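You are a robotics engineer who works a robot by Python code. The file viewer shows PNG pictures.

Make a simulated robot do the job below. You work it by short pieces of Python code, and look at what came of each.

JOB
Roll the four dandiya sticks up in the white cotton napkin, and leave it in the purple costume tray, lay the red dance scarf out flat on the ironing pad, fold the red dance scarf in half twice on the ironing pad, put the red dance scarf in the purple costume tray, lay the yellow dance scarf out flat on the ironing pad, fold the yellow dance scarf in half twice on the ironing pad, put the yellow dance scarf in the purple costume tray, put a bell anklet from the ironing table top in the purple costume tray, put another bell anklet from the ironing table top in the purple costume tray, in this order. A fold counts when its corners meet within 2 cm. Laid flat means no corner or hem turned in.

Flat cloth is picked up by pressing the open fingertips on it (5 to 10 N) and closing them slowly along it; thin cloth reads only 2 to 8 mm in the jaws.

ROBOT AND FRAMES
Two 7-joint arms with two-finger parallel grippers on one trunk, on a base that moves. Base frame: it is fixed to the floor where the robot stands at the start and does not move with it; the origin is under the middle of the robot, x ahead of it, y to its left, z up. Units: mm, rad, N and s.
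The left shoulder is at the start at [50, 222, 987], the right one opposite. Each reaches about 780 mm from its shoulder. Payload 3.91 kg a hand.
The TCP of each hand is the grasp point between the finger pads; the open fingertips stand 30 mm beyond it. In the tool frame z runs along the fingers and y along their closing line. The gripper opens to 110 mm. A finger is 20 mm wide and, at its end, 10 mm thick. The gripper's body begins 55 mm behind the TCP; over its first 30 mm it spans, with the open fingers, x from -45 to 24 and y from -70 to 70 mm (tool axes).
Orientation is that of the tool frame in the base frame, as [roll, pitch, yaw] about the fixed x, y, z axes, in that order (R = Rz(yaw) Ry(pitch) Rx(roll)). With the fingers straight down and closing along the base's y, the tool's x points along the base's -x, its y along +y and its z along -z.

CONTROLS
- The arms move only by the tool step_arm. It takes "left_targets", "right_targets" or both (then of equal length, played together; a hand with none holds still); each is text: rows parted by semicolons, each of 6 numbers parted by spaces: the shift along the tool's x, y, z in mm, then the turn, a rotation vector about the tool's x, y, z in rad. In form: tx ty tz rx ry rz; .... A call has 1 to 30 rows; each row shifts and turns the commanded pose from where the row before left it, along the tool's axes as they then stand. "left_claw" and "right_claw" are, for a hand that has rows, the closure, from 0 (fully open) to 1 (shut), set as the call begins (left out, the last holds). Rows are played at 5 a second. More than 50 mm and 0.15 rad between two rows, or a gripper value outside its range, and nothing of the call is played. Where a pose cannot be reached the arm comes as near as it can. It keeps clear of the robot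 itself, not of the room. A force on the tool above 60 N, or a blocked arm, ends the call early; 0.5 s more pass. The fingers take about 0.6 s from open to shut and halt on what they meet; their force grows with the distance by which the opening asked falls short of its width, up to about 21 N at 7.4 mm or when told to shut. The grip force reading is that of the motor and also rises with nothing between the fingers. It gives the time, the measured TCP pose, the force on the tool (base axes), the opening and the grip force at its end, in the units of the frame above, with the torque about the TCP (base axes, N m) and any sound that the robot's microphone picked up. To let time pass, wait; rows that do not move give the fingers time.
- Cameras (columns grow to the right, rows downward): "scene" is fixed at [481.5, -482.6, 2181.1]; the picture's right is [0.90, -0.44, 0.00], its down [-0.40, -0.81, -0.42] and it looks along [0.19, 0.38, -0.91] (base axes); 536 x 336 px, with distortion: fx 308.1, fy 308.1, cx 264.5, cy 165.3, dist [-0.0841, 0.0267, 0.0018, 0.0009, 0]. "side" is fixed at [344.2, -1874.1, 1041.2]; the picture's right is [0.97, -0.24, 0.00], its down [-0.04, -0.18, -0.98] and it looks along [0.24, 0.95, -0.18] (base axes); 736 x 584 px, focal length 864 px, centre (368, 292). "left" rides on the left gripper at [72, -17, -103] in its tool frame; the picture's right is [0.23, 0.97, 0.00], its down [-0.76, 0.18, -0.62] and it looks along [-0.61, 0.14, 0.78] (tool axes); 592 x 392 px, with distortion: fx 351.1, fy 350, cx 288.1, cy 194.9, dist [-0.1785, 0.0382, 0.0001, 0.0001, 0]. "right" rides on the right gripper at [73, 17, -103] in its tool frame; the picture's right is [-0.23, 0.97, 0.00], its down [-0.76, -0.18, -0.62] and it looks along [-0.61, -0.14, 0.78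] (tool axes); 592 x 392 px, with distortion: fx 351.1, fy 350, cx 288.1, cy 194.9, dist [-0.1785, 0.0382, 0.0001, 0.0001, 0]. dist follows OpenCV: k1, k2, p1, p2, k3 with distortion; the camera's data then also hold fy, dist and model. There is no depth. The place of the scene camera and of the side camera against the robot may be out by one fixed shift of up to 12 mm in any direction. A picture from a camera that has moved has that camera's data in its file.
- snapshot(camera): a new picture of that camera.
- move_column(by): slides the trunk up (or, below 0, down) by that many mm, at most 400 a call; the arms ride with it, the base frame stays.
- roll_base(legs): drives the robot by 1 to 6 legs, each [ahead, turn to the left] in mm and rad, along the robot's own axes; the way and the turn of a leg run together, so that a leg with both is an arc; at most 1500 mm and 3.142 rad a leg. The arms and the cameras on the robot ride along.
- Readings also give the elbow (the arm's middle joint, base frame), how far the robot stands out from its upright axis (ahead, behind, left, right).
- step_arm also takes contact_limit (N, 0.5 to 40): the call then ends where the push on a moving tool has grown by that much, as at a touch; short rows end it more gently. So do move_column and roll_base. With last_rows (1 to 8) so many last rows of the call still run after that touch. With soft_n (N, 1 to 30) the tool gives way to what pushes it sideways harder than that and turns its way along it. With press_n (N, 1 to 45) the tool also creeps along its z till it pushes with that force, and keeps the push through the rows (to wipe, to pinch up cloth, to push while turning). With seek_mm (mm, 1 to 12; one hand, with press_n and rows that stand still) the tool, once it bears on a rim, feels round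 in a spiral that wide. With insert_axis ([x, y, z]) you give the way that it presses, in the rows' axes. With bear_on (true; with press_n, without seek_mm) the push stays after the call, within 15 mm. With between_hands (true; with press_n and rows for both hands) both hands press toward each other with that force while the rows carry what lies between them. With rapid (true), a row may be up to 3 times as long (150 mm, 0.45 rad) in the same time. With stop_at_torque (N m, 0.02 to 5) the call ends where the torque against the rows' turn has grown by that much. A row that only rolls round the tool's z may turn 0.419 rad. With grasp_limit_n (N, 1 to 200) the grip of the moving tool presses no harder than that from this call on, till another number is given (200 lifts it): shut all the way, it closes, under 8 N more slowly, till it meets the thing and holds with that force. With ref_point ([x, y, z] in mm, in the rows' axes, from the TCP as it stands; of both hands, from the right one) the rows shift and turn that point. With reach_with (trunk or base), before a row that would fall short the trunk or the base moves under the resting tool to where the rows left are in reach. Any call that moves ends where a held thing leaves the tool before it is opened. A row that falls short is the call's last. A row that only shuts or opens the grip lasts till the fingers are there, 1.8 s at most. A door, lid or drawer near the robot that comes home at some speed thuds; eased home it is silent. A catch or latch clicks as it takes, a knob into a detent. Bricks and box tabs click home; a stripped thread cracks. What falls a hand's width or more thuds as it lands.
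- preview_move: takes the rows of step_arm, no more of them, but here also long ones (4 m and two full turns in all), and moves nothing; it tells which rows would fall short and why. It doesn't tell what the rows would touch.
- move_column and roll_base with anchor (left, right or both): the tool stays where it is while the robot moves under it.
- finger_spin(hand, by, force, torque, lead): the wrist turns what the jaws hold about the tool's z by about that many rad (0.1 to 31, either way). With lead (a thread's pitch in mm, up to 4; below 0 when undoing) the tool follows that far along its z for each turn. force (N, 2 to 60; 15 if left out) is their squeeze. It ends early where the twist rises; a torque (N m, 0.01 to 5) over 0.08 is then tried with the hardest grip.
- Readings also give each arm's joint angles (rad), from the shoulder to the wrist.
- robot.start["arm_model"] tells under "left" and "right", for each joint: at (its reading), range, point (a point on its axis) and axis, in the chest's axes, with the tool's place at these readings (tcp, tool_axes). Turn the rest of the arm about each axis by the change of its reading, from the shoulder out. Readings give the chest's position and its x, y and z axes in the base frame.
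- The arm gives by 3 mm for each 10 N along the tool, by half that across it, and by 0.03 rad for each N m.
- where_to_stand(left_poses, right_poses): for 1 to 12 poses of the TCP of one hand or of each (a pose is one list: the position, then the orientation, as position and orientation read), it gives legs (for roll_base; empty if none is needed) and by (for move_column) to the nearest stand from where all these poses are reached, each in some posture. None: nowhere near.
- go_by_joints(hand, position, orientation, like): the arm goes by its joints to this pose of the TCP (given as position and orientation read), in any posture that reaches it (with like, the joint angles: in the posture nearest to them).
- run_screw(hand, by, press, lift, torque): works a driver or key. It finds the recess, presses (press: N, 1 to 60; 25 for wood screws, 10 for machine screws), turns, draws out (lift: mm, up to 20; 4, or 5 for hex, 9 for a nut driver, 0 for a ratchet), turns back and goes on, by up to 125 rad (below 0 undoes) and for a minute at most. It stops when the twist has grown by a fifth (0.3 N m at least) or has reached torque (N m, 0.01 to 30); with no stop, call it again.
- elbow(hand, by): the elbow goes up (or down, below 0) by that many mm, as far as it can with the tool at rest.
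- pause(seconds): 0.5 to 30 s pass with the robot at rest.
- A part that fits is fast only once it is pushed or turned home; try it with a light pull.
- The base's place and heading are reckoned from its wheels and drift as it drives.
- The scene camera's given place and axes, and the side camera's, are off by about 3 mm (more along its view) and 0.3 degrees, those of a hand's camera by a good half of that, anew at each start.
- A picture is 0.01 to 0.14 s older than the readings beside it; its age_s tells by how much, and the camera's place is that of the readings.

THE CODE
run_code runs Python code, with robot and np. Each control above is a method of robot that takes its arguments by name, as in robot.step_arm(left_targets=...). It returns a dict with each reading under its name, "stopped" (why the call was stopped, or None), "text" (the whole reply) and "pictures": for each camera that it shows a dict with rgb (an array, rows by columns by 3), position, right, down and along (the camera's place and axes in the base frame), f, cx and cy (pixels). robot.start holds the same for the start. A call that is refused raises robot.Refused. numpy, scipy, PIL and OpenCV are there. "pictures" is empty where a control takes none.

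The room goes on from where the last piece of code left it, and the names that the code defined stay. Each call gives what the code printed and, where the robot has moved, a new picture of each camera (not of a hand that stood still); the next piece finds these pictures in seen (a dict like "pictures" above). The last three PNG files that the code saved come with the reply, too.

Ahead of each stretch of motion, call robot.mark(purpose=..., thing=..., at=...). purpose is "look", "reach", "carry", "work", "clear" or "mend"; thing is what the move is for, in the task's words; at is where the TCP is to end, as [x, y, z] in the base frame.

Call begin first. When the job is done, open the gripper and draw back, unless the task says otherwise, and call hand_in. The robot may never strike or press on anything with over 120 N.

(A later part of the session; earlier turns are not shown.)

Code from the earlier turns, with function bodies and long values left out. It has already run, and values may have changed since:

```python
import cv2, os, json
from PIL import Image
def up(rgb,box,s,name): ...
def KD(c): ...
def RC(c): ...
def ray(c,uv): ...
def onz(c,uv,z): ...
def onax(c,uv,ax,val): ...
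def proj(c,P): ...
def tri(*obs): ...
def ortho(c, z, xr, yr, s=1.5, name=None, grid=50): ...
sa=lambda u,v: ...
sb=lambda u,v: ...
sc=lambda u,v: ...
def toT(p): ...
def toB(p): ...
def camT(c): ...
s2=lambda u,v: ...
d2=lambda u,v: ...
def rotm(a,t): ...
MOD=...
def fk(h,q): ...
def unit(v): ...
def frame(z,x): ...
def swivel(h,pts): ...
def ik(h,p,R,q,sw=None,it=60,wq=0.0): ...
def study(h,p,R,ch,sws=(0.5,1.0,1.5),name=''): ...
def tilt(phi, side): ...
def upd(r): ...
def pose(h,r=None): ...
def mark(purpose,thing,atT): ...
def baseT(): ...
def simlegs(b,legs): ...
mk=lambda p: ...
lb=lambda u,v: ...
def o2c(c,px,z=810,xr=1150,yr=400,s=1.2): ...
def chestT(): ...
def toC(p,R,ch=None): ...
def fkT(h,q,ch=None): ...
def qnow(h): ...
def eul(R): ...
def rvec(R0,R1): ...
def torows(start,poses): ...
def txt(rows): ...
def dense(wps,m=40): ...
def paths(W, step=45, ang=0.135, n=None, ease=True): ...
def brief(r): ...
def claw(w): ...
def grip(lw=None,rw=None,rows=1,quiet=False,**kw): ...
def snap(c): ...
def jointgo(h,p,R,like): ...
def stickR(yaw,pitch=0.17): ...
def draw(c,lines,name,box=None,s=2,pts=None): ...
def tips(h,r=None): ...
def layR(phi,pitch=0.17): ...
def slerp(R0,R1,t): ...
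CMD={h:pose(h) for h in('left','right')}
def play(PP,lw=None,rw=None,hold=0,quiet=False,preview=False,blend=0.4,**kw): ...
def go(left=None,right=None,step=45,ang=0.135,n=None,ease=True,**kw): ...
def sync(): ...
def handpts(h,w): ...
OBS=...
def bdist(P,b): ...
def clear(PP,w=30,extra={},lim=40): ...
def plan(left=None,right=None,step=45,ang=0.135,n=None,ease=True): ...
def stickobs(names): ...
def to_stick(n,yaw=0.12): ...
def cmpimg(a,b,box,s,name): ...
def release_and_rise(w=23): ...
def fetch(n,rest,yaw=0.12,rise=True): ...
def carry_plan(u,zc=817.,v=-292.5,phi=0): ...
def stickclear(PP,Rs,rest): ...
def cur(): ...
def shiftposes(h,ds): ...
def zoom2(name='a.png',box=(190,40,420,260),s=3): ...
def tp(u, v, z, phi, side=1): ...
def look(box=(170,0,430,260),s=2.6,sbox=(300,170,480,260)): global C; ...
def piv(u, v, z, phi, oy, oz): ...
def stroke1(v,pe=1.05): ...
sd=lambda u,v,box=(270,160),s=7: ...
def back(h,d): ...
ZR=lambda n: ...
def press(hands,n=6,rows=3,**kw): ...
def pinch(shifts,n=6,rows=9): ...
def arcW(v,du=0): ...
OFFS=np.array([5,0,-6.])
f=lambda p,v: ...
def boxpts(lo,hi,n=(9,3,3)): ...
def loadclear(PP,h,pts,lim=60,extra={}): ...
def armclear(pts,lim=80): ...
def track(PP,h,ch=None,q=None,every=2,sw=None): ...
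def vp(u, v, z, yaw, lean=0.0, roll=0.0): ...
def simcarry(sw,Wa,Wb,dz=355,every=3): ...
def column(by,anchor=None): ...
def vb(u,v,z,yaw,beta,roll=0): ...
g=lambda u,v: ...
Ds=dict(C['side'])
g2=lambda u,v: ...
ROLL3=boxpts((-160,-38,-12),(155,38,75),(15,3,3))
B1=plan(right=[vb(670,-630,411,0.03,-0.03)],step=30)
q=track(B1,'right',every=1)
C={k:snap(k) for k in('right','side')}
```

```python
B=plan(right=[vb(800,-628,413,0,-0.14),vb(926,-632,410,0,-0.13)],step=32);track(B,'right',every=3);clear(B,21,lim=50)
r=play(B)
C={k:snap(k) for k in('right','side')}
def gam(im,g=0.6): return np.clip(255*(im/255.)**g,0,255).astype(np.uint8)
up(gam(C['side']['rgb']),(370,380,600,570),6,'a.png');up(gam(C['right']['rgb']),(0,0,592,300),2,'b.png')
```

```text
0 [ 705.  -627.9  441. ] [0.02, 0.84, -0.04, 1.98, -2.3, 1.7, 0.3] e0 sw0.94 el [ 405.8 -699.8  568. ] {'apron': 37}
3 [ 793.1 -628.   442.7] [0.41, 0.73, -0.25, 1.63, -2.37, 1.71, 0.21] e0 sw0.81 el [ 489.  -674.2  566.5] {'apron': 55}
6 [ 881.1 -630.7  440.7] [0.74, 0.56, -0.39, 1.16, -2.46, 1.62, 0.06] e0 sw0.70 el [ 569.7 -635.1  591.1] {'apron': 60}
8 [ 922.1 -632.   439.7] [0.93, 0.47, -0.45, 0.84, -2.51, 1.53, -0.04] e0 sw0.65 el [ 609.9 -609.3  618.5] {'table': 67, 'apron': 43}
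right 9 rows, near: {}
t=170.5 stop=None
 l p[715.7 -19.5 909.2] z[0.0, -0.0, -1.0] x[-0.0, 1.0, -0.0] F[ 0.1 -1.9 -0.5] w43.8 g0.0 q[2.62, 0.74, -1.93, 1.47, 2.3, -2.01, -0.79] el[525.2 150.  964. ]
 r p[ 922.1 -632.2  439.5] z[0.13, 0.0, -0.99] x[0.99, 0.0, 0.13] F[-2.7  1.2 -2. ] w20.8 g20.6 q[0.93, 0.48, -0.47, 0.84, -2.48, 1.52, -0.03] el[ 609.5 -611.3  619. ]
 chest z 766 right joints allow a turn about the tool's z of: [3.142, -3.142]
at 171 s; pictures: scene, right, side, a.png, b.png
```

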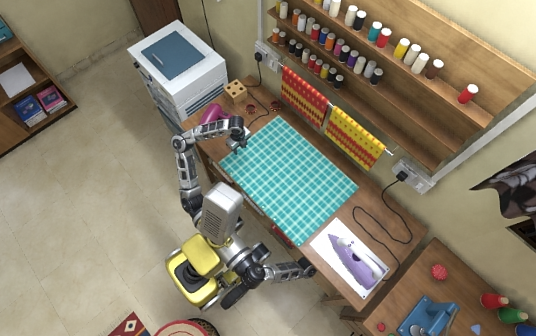

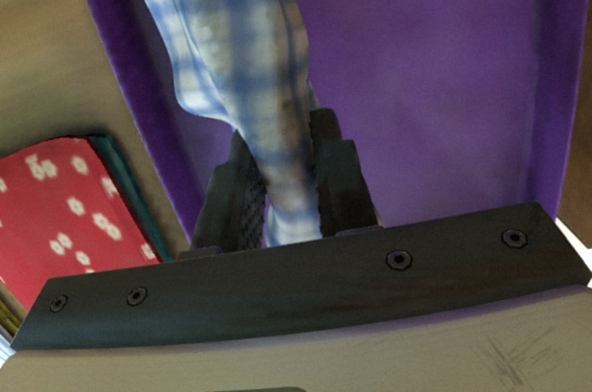

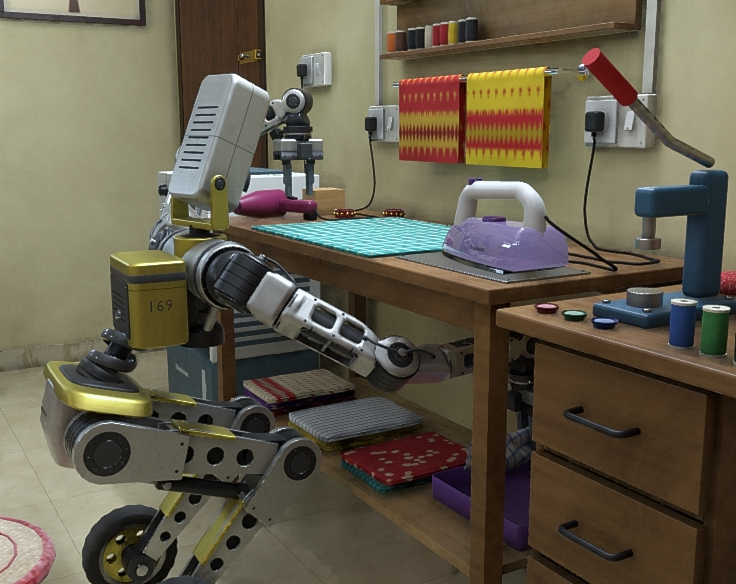

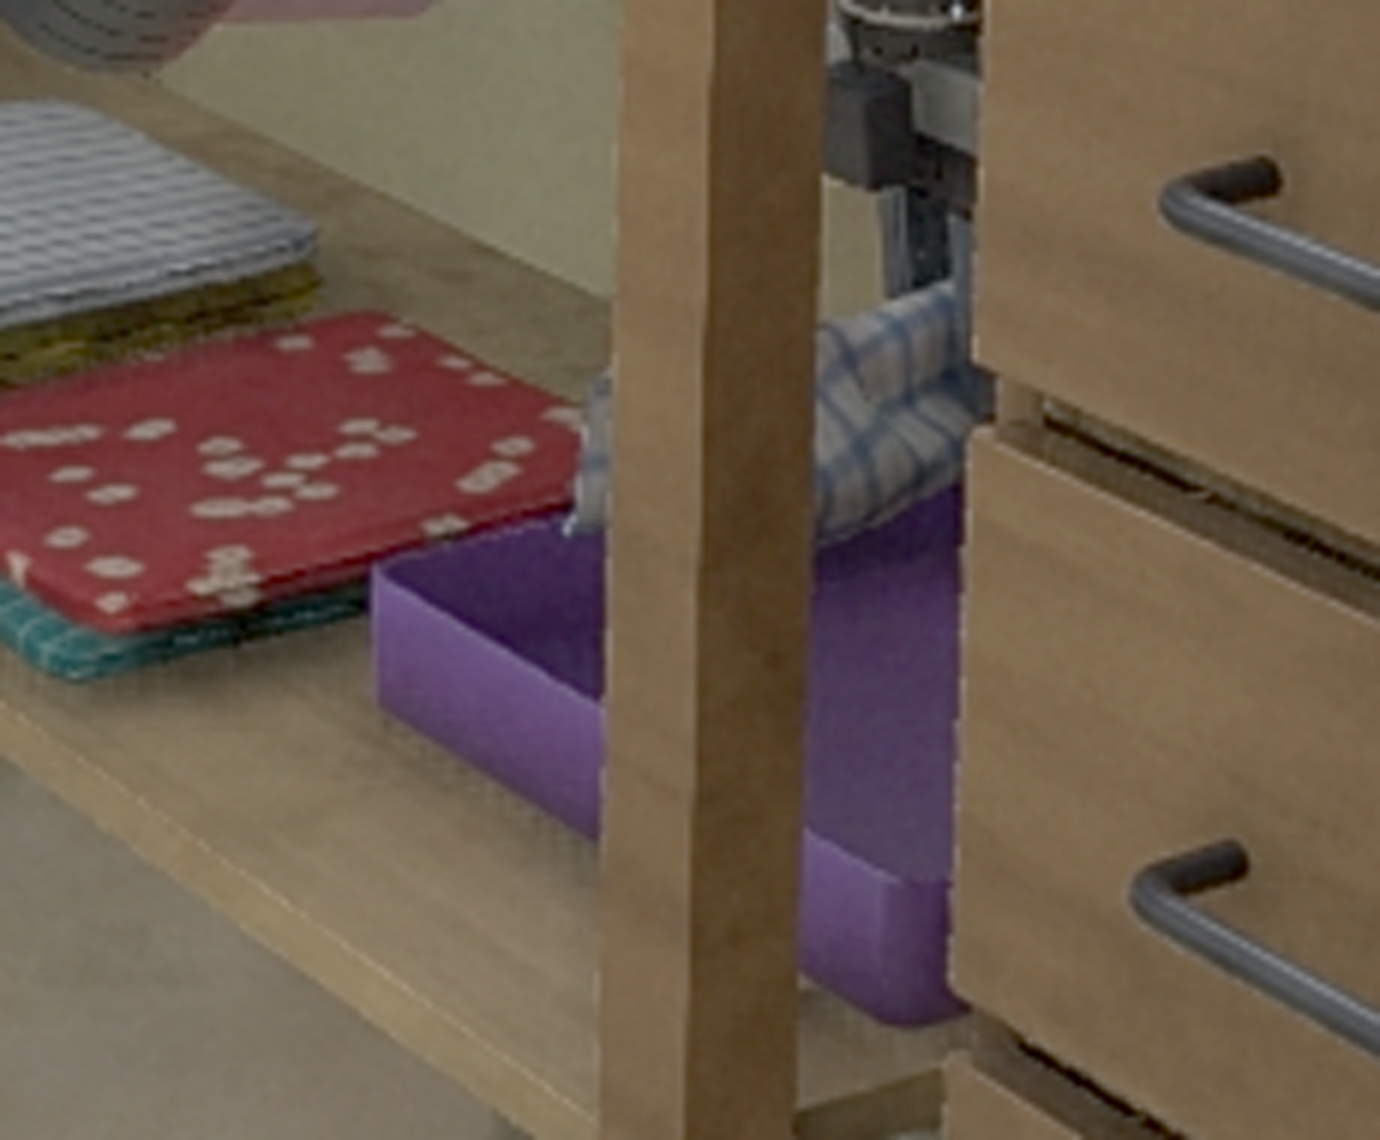

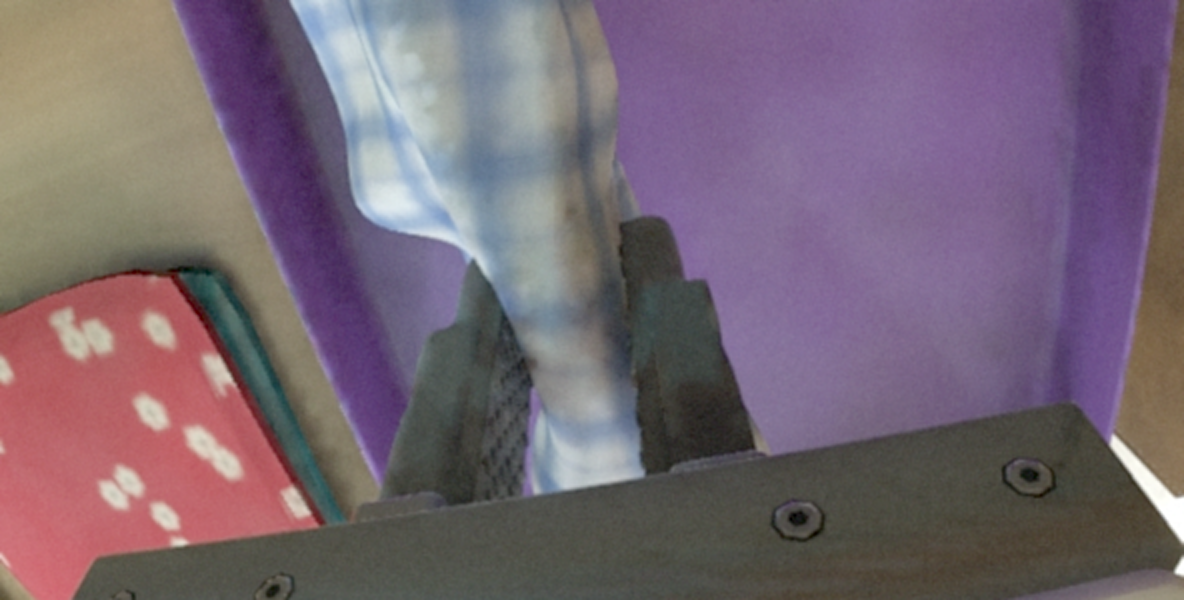

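```python
Ds=dict(C['side']);Ds['position']=Ds['position']+OFFS
g3=lambda u,v:(370+(u+.5)/6-.5,380+(v+.5)/6-.5)
print('tray FL rim',onz(Ds,g3(372,570),345),'FR',onz(Ds,g3(890,880),345))
print('near hem',[onax(Ds,g3(567,532),1,v) for v in(-615,-600)])
Rg=C['right']
for p in[(88,0),(187,238),(588,3),(557,215)]:print(p,onz(Rg,p,345))
print('bulge',onz(Rg,(178,100),400))
```

```text
tray FL rim [ 758.1 -531.1  345. ] FR [ 756.6 -800.9  345. ]
near hem [array([ 776.4, -615. ,  384.3]), array([ 787.8, -600. ,  376.7])]
(88, 0) [1011.3 -531.7  345. ]
(187, 238) [ 837.5 -530.7  345. ]
(588, 3) [ 951.8 -816.7  345. ]
(557, 215) [ 797.9 -817.6  345. ]
bulge [ 950.6 -586.7  400. ]
at 171 s; pictures: none, as the robot has not moved
```

```python
B=plan(right=[vb(926,-645,375,0,-0.12),vb(926,-642,350,0,-0.11,-0.1),vb(926,-618,336,0,-0.1,-0.25),vb(926,-594,324,0,-0.1,-0.3)],step=12,ang=0.08);track(B,'right',every=3);r=play(B,preview=True)
if 'every row' in r['text']:
    r=play(B)
    C={k:snap(k) for k in('right','side')}
    up(gam(C['side']['rgb']),(370,380,600,570),6,'a.png');up(gam(C['right']['rgb']),(0,0,592,300),2,'b.png')
```

```text
0 [ 922.2 -634.6  432.8] [0.93, 0.47, -0.47, 0.81, -2.49, 1.5, -0.05] e0 sw0.68 el [ 610.1 -610.   619.2] {'table': 67, 'apron': 42}
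3 [ 922.4 -644.2  401.3] [0.94, 0.44, -0.48, 0.66, -2.5, 1.4, -0.1] e0 sw0.68 el [ 615.8 -601.2  620.2] {'table': 64, 'apron': 39}
6 [ 922.8 -629.1  374.5] [0.93, 0.38, -0.57, 0.64, -2.62, 1.34, 0.0] e0 sw0.72 el [ 618.8 -582.8  610.9] {'table': 68, 'apron': 43}
9 [ 923.  -599.2  359.4] [0.91, 0.3, -0.66, 0.64, -2.74, 1.34, 0.13] e0 sw0.75 el [ 622.3 -560.4  602.8] {'table': 71, 'apron': 47}
11 [ 923.  -585.2  352.5] [0.91, 0.27, -0.68, 0.62, -2.77, 1.33, 0.17] e0 sw0.75 el [ 624.2 -549.9  600.7] {'table': 71, 'apron': 48}
12 rows: every row is in reach
!! right off by [ 1.8 -0.1  6.4] 0.015
t=173.4 stop=None
 l p[715.2 -18.9 909.1] z[0.0, -0.0, -1.0] x[-0.0, 1.0, -0.0] F[ 0.5 -1.5 -0.9] w43.8 g0.2 q[2.61, 0.74, -1.93, 1.48, 2.3, -2.01, -0.78] el[524.2 150.3 964. ]
 r p[ 924.8 -585.3  358.9] z[0.1, -0.31, -0.95] x[0.99, 0.03, 0.1] F[-2.4 -2.4 10.4] w21.2 g21.0 q[0.98, 0.32, -0.97, 0.63, -2.54, 1.3, 0.26] el[ 630.3 -562.2  617. ]
 chest z 767 right joints allow a turn about the tool's z of: [2.793, -3.316]
at 174 s; pictures: scene, right, side, a.png, b.png
```

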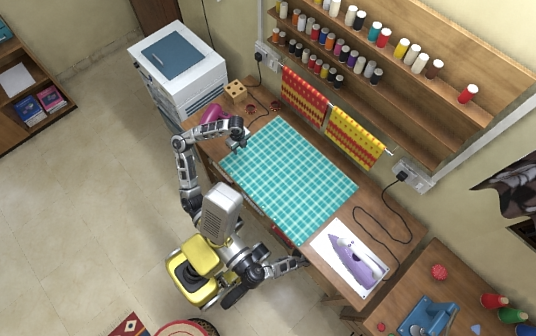

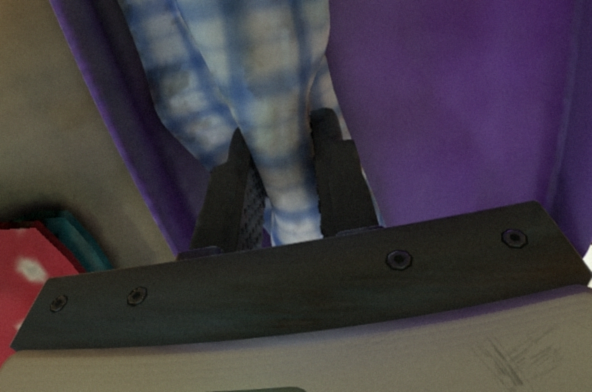

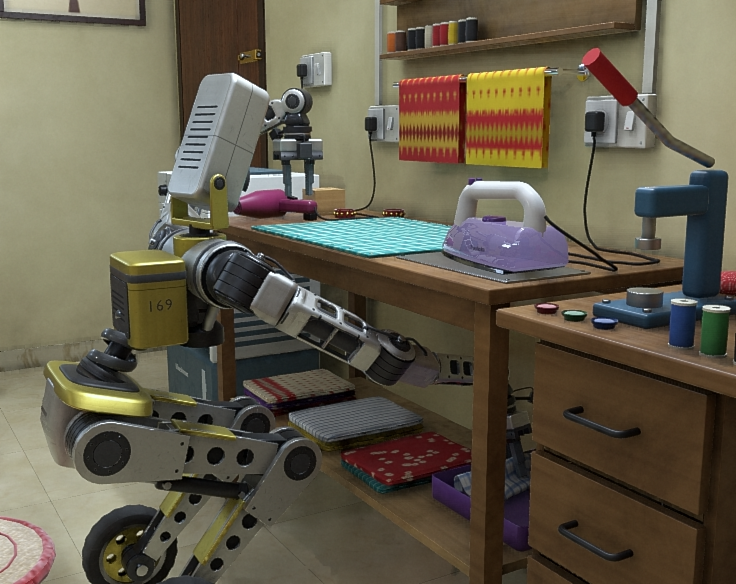

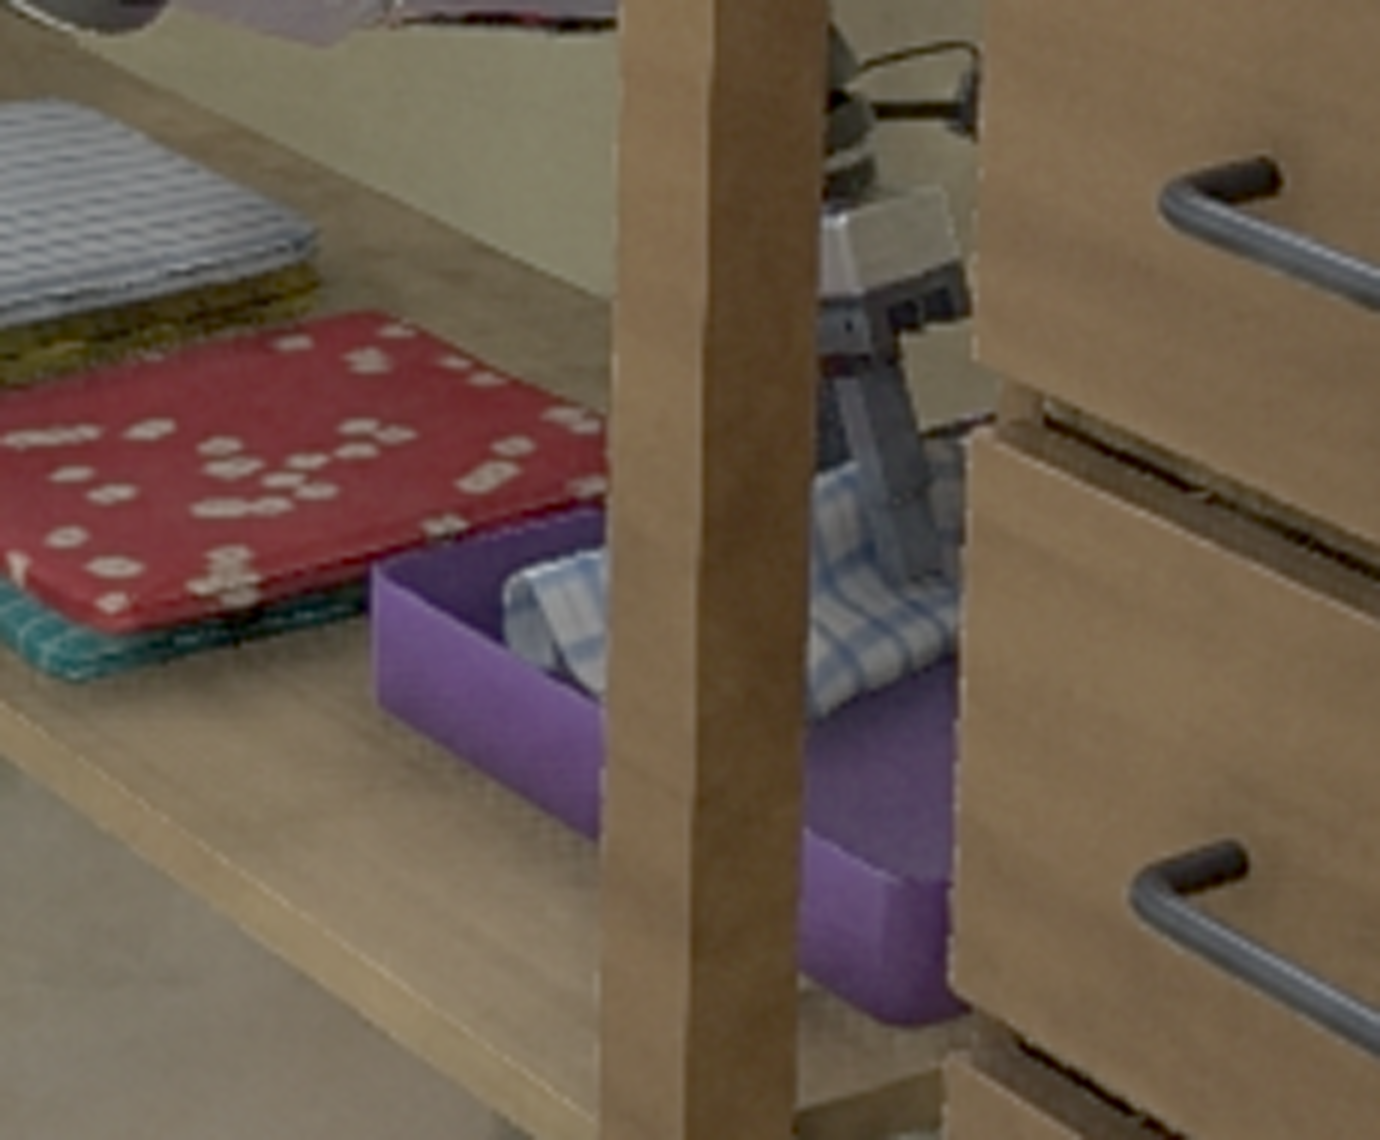

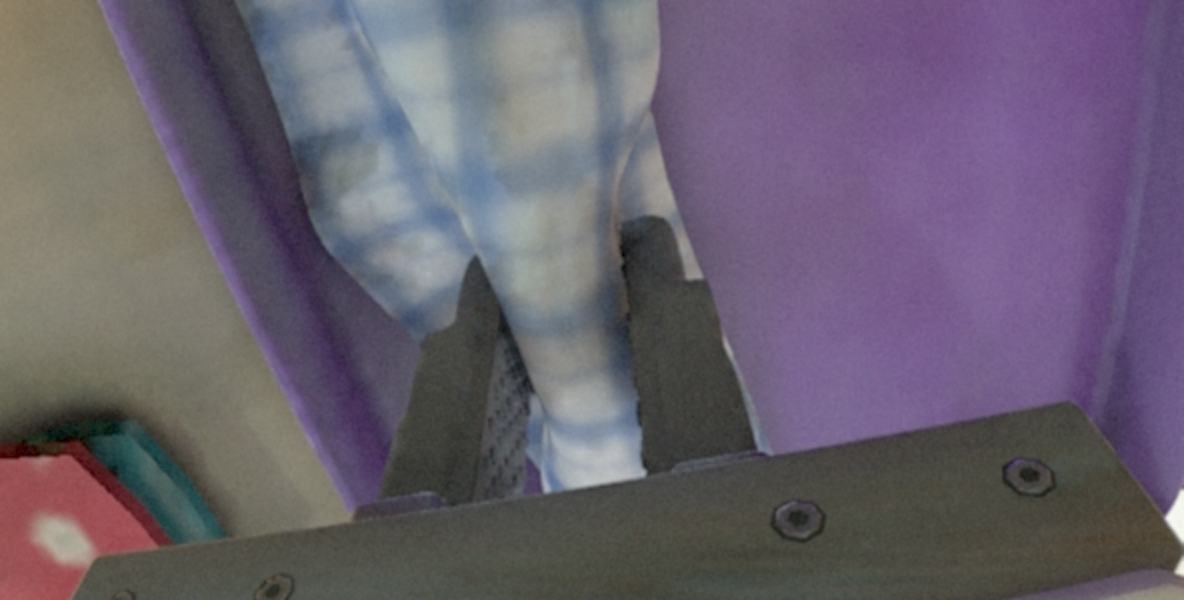

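```python
CMD['right']=B['right'][-1]
mark('clear','rolled napkin',vb(915,-610,415,0,-0.1)[0])
go(right=[vb(927,-595,330,0,-0.1,-0.3)],n=1,quiet=True)
grip(rw=46,rows=2,quiet=True,grasp_limit_n=200)
r=go(right=[vb(926,-592,365,0,-0.1,-0.2),vb(905,-605,410,0,-0.1,0)],step=25)
C={k:snap(k) for k in('right','side')}
up(gam(C['side']['rgb']),(370,380,600,570),6,'a.png');up(gam(C['right']['rgb']),(0,0,592,300),2,'b.png')
```

```text
t=176.5 stop=None
 l p[715.7 -19.3 909.1] z[0.0, -0.0, -1.0] x[-0.0, 1.0, -0.0] F[ 0.3 -0.9 -0.9] w43.8 g0.0 q[2.61, 0.74, -1.93, 1.48, 2.3, -2.01, -0.78] el[525.2 150.  964. ]
 r p[ 901.8 -604.6  439.5] z[0.1, 0.0, -0.99] x[0.99, -0.0, 0.1] F[-1.9  0.4  0.1] w46.0 g0.0 q[0.93, 0.6, -0.77, 1.03, -2.23, 1.51, 0.18] el[ 594.9 -639.3  628. ]
 chest z 767 right joints allow a turn about the tool's z of: [2.967, -3.142]
at 176 s; pictures: scene, right, side, a.png, b.png
```

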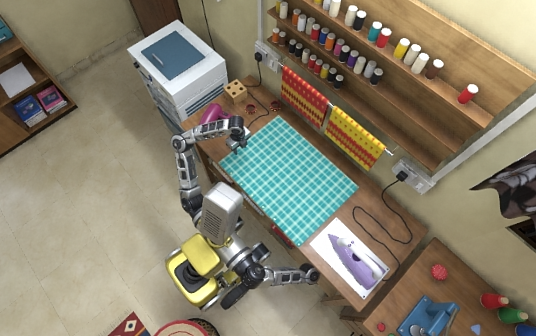

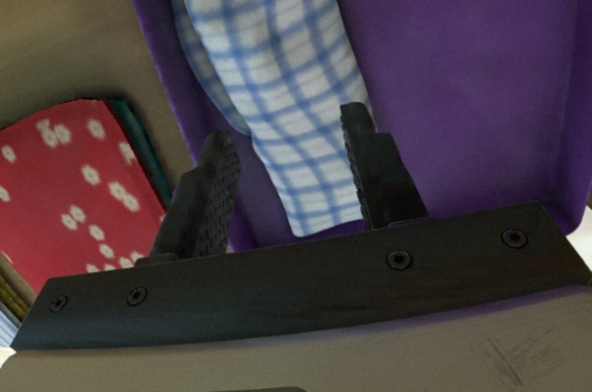

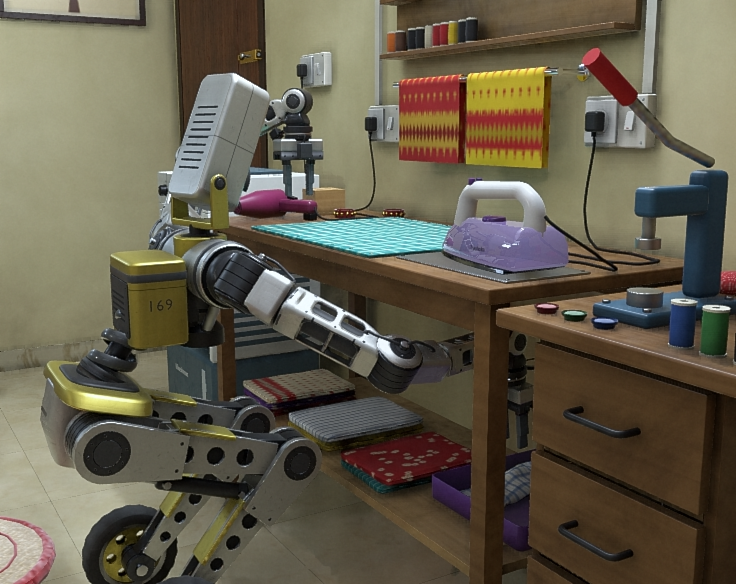

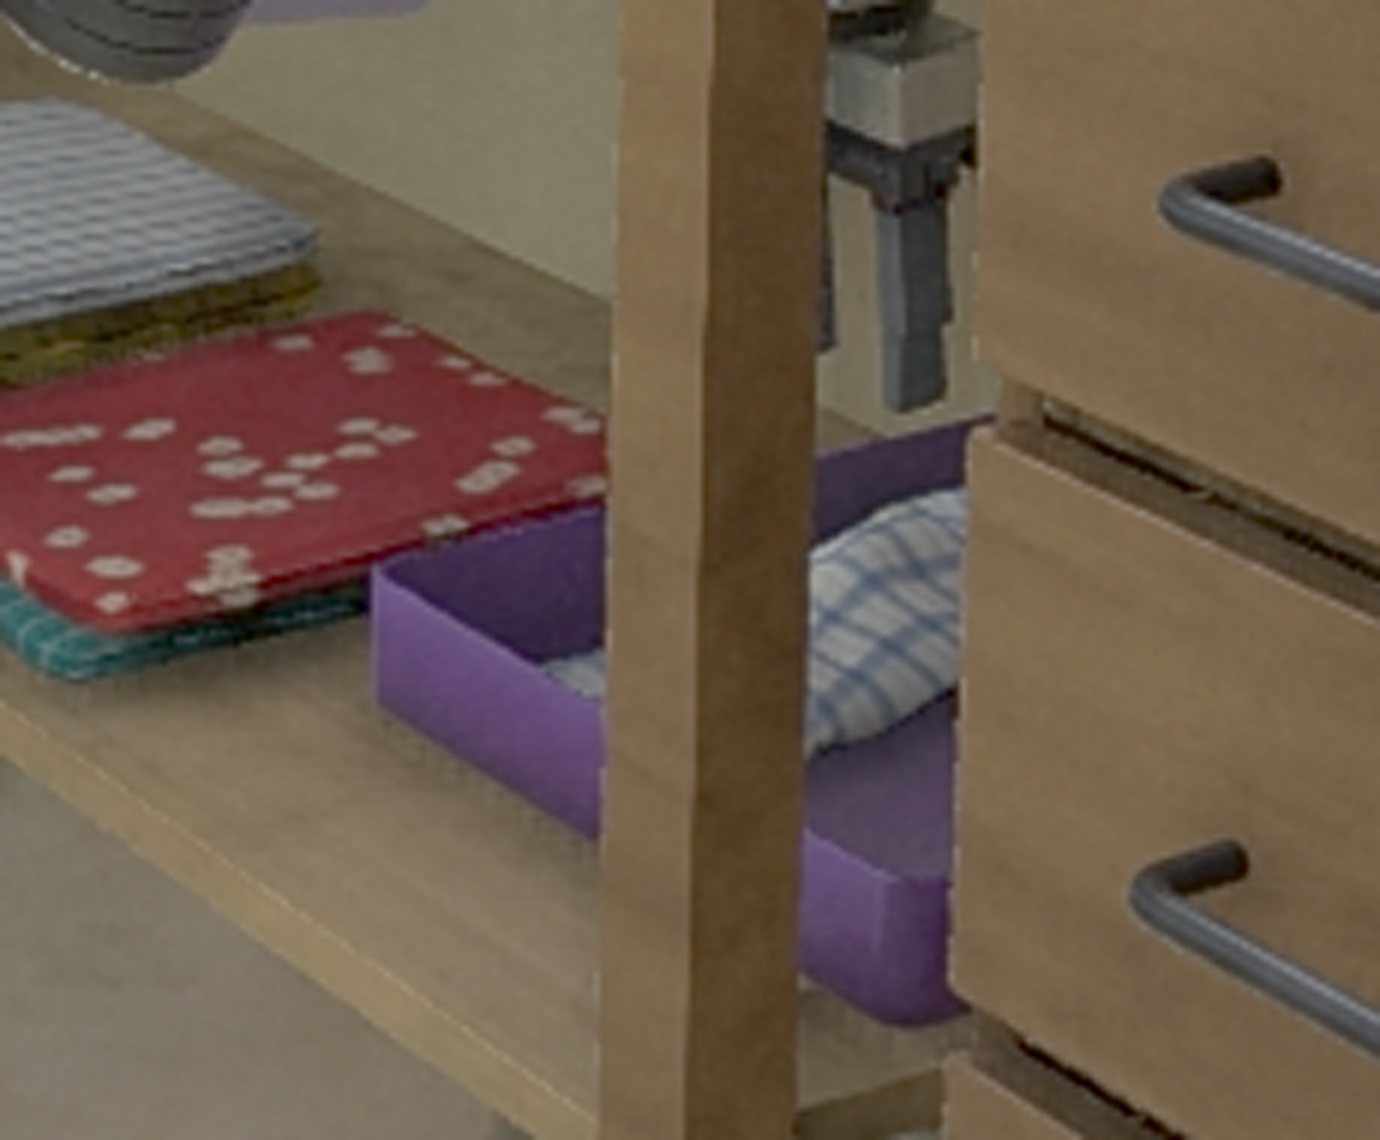

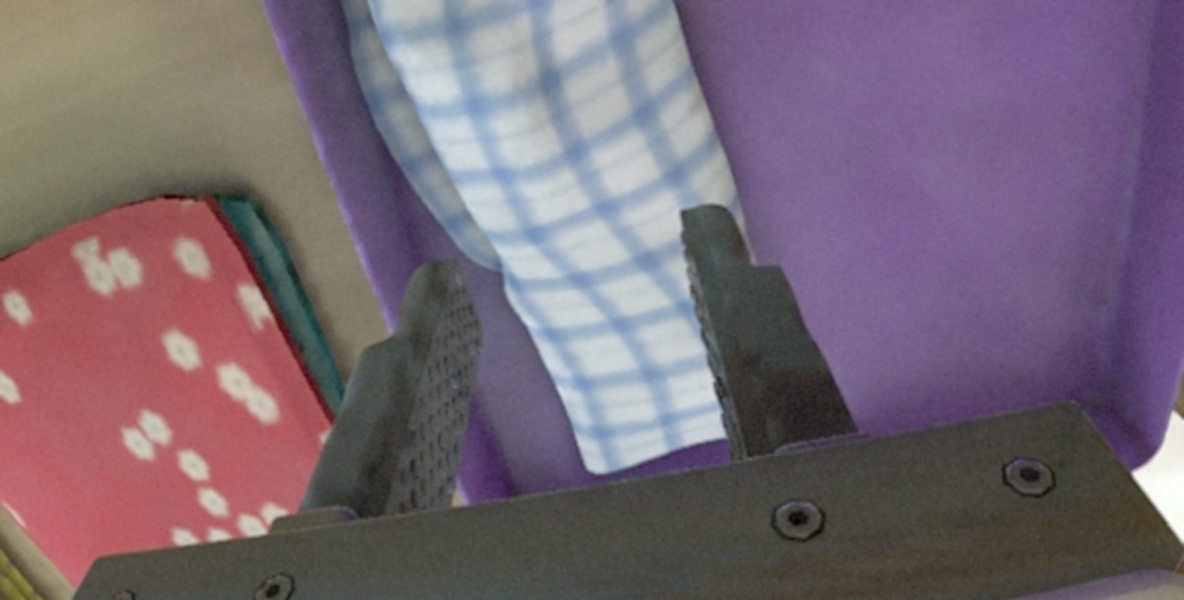

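```python
C={k:snap(k) for k in ['scene','side','left','right']}
for k in C: print(k,C[k]['rgb'].shape)
Image.fromarray(cv2.resize(gam(C['right']['rgb'],0.7),None,fx=2,fy=2,interpolation=cv2.INTER_CUBIC)).save('a.png')
Image.fromarray(cv2.resize(C['side']['rgb'],None,fx=1.6,fy=1.6,interpolation=cv2.INTER_CUBIC)).save('b.png')
Image.fromarray(cv2.resize(C['scene']['rgb'],None,fx=2.2,fy=2.2,interpolation=cv2.INTER_CUBIC)).save('c.png')
print(pose('right'),CMD['right'])
```

```text
scene (336, 536, 3)
side (584, 736, 3)
left (392, 592, 3)
right (392, 592, 3)
(array([ 901.8, -604.6,  439.5]), array([[ 1. , -0. ,  0.1],
       [-0. , -1. ,  0. ],
       [ 0.1, -0. , -1. ]])) (array([ 901.9, -604.8,  439.7]), array([[ 1. , -0. ,  0.1],
       [-0. , -1. ,  0. ],
       [ 0.1, -0. , -1. ]]))
at 176 s; pictures: a.png, b.png, c.png
```

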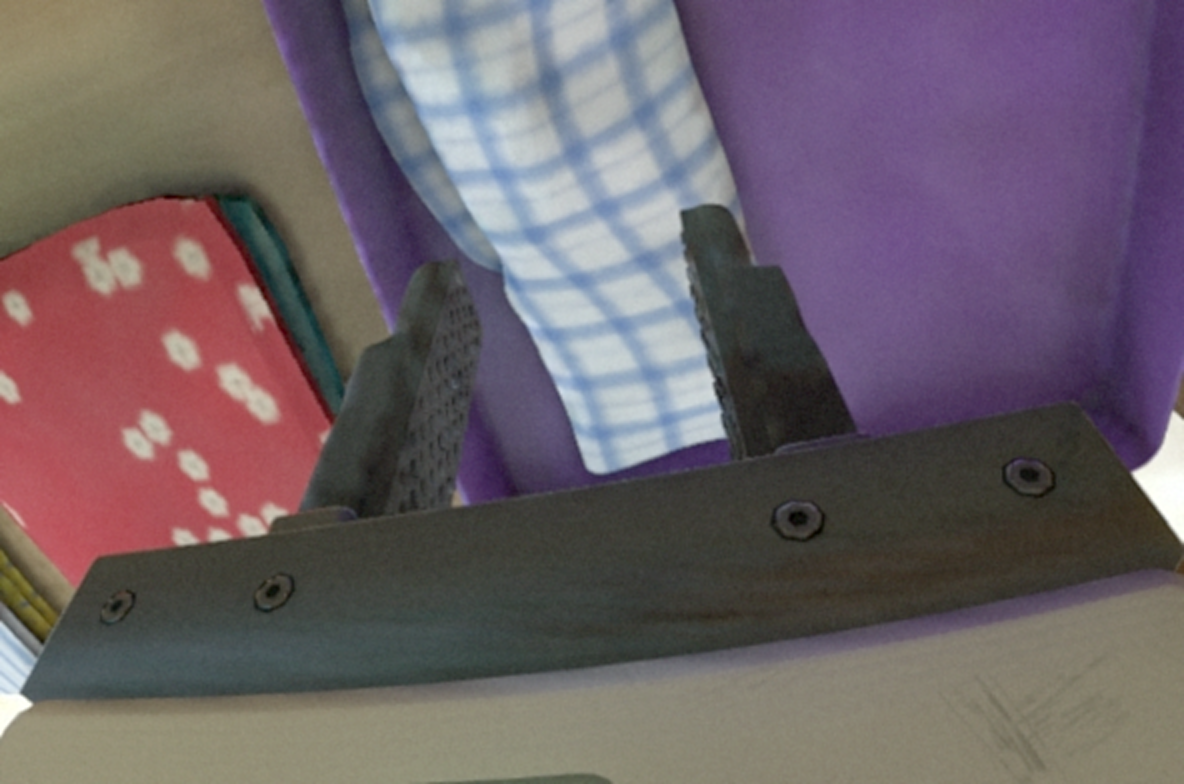

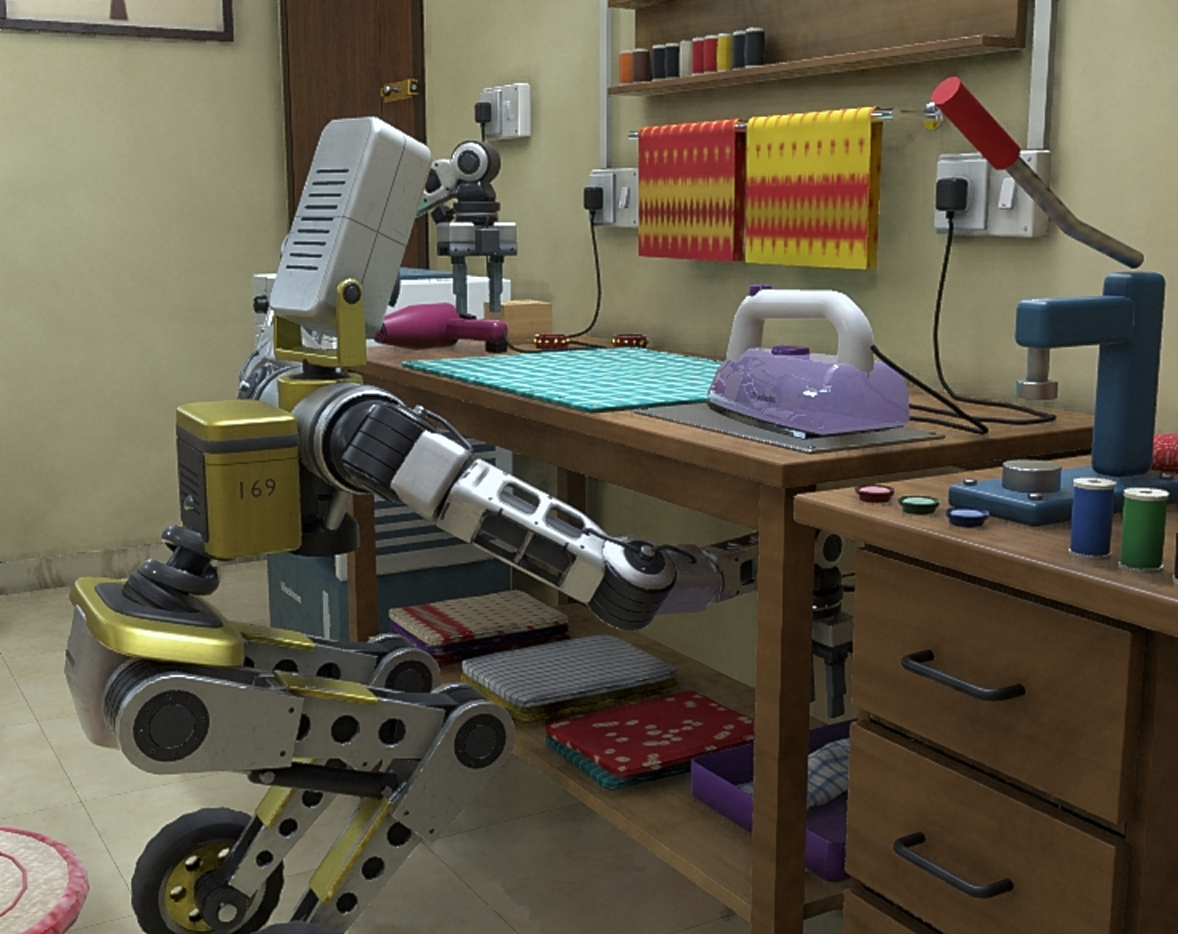

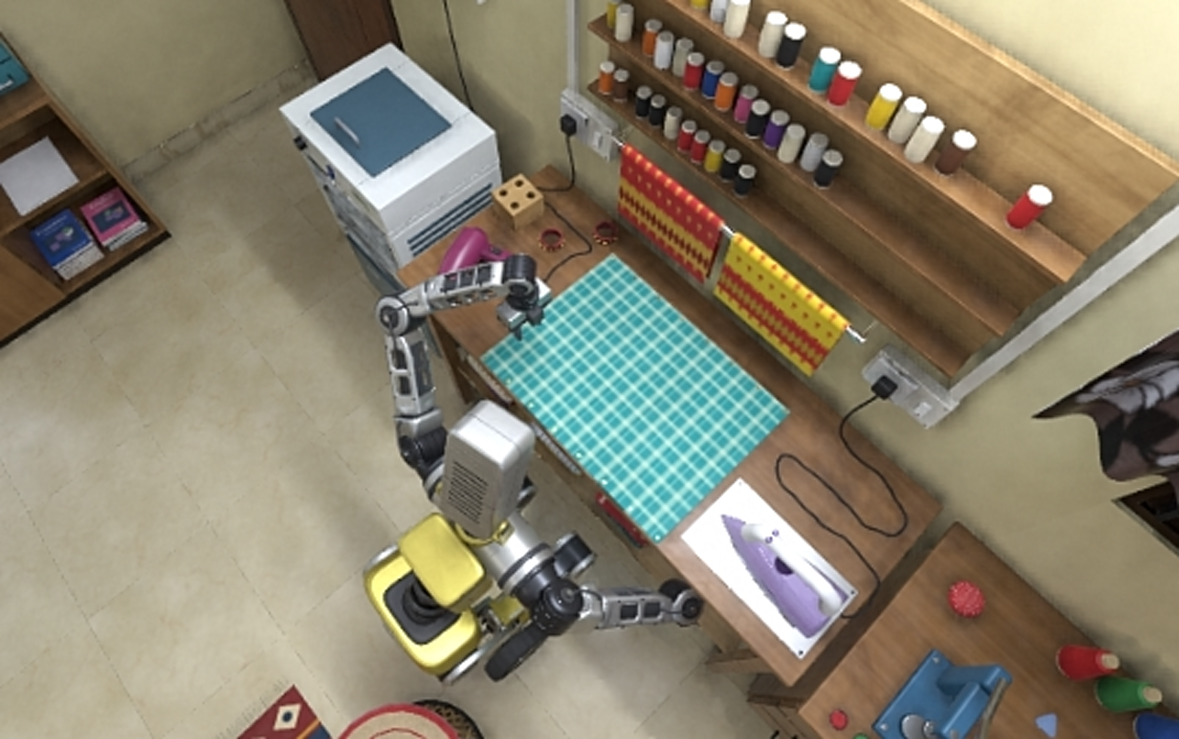

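```python
c=dict(C['right']);c['rgb']=gam(c['rgb'],0.7)
ortho(c,325,(700,1100),(-860,-460),2.2,'a.png')
up(C['side']['rgb'],(400,400,560,580),6,'b.png')
print(c['position'],c['along'])
for z in(345,):
    print([onz(c,uv,z) for uv in[(133,0),(231,250),(572,233),(590,210)]])
```

```text
[ 962.7 -621.8  550.3] [-0.5  0.1 -0.8]
[array([ 979.6, -532. ,  345. ]), array([ 794.6, -531.3,  345. ]), array([ 747.2, -811.7,  345. ]), array([ 768.9, -823.2,  345. ])]
at 176 s; pictures: a.png, b.png
```

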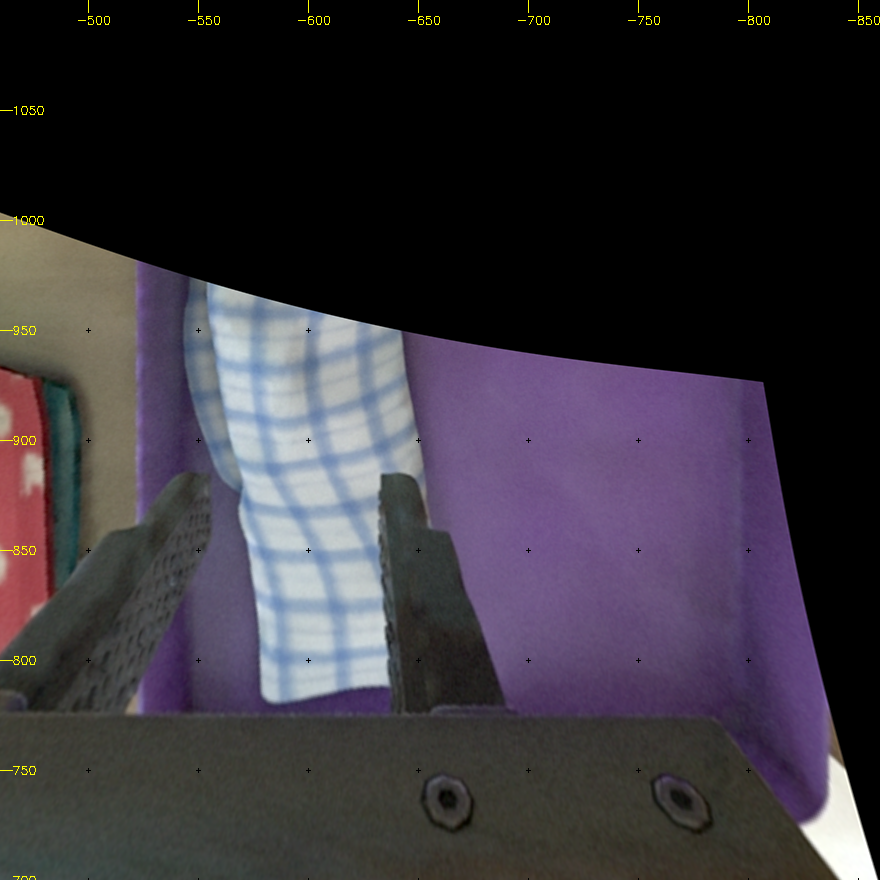

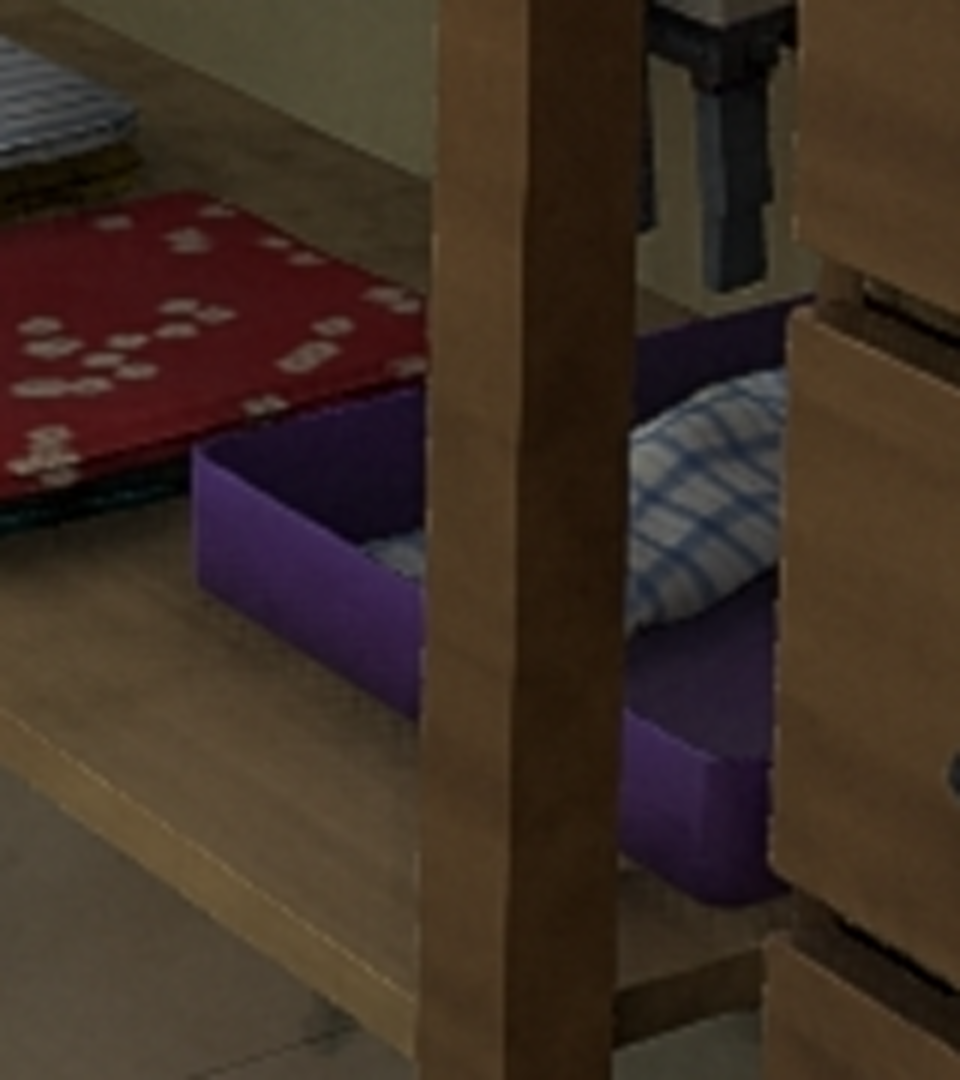

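```python
print(MOD['right']['rng'])
PP=plan(right=[tp(895,-580,415,-0.1)],step=45,ang=0.14)
q=track(PP,'right');clear(PP,46)
sv=CMD['right'];CMD['right']=PP['right'][-1]
P2=plan(right=[tp(790,-670,395,0.0),tp(757,-690,365,0),tp(757,-690,325,0)]);q=track(P2,'right',q=q);clear(P2,46)
CMD['right']=P2['right'][-1]
P3=plan(right=[tp(680,-678,325,0)]);q=track(P3,'right',q=q);clear(P3,10)
CMD['right']=sv
```

```text
[[-1.2  3. ]
 [-0.4  2.6]
 [-2.6  2.6]
 [ 0.   2.5]
 [-2.9  2.9]
 [-2.   2. ]
 [-3.   3. ]]
0 [ 901.4 -603.5  440. ] [0.94, 0.6, -0.78, 1.03, -2.22, 1.51, 0.1] e0 sw0.99 el [ 595.7 -639.9  629.1] {'table': 66, 'apron': 35}
2 [ 899.8 -599.4  440.8] [0.95, 0.61, -0.81, 1.05, -2.2, 1.51, -0.14] e0 sw1.02 el [ 595.1 -642.6  631.4] {'table': 65, 'apron': 33}
4 [ 898.1 -595.2  441.7] [0.96, 0.63, -0.85, 1.07, -2.17, 1.5, -0.37] e0 sw1.05 el [ 594.6 -645.2  633.8] {'table': 64, 'apron': 31}
6 [ 896.5 -591.1  442.5] [0.97, 0.64, -0.88, 1.09, -2.15, 1.49, -0.61] e0 sw1.08 el [ 594.3 -647.5  636.3] {'table': 62, 'apron': 29}
8 [ 894.8 -587.   443.4] [0.98, 0.65, -0.92, 1.11, -2.13, 1.49, -0.85] e0 sw1.11 el [ 594.  -649.8  638.9] {'table': 61, 'apron': 26}
10 [ 893.2 -582.9  444.3] [0.99, 0.66, -0.95, 1.13, -2.11, 1.48, -1.09] e0 sw1.13 el [ 593.9 -651.8  641.6] {'table': 59, 'apron': 24}
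12 [ 892.  -580.   444.9] [1.0, 0.66, -0.97, 1.14, -2.09, 1.48, -1.25] e0 sw1.15 el [ 593.9 -653.2  643.4] {'table': 58, 'apron': 22}
right 13 rows, near: {}
0 [ 874.  -595.9  441.3] [0.96, 0.73, -0.96, 1.21, -2.07, 1.48, -1.25] e0 sw1.18 el [ 579.2 -668.6  642.4] {'table': 65, 'apron': 24}
2 [ 818.4 -644.9  430.5] [0.84, 0.92, -0.93, 1.36, -1.99, 1.48, -1.28] e0 sw1.29 el [ 532.8 -708.6  647.2] {'table': 72, 'legR': 68, 'apron': 27}
4 [ 765.4 -684.9  402.6] [0.69, 1.08, -0.91, 1.45, -1.93, 1.38, -1.32] e0 sw1.44 el [ 488.1 -735.2  655.5] {'legR': 48, 'apron': 39}
6 [ 757. -690.  355.] [0.62, 1.04, -0.94, 1.36, -1.96, 1.26, -1.36] e0 sw1.48 el [ 486.9 -728.2  639.5] {'legR': 50, 'apron': 69}
right 7 rows, near: {'tray': (-22, 6), 'shelf': (25, 6)}
0 [ 732.6 -686.2  355. ] [0.56, 1.11, -0.94, 1.47, -1.95, 1.23, -1.3] e0 sw1.54 el [ 468.3 -739.1  648.5] {'legR': 50, 'apron': 71}
2 [ 680. -678.  355.] [0.42, 1.26, -0.95, 1.69, -1.95, 1.13, -1.19] e0 sw1.70 el [ 434.6 -757.4  674.6] {'legR': 57, 'apron': 77}
right 3 rows, near: {'shelf': (25, 0), 'tray': (1, 0)}
at 176 s; pictures: none, as the robot has not moved
```

```python
mark('mend','purple costume tray',(757,-690,355))
r=play(PP,rw=40)
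c=snap('right');c['rgb']=gam(c['rgb'],0.7);C['right']=c
ortho(c,322,(700,1140),(-860,-460),2.0,'a.png')
up(c['rgb'],(0,0,592,392),2,'b.png')
```

```text
t=179.5 stop=None
 l p[715.7 -19.4 909.2] z[0.0, -0.0, -1.0] x[-0.0, 1.0, -0.0] F[ 0.5 -0.8 -0.9] w43.8 g0.0 q[2.61, 0.74, -1.93, 1.48, 2.3, -2.01, -0.78] el[525.2 150.  964. ]
 r p[ 891.9 -580.   444.7] z[0.1, 0.0, -1.0] x[-0.0, 1.0, 0.0] F[-0.5 -0.5 -0.4] w40.0 g0.0 q[0.99, 0.66, -0.96, 1.13, -2.09, 1.48, -1.26] el[ 594.1 -652.6  643. ]
 chest z 767 right joints allow a turn about the tool's z of: [4.538, -1.745]
at 180 s; pictures: scene, right, side, a.png, b.png
```

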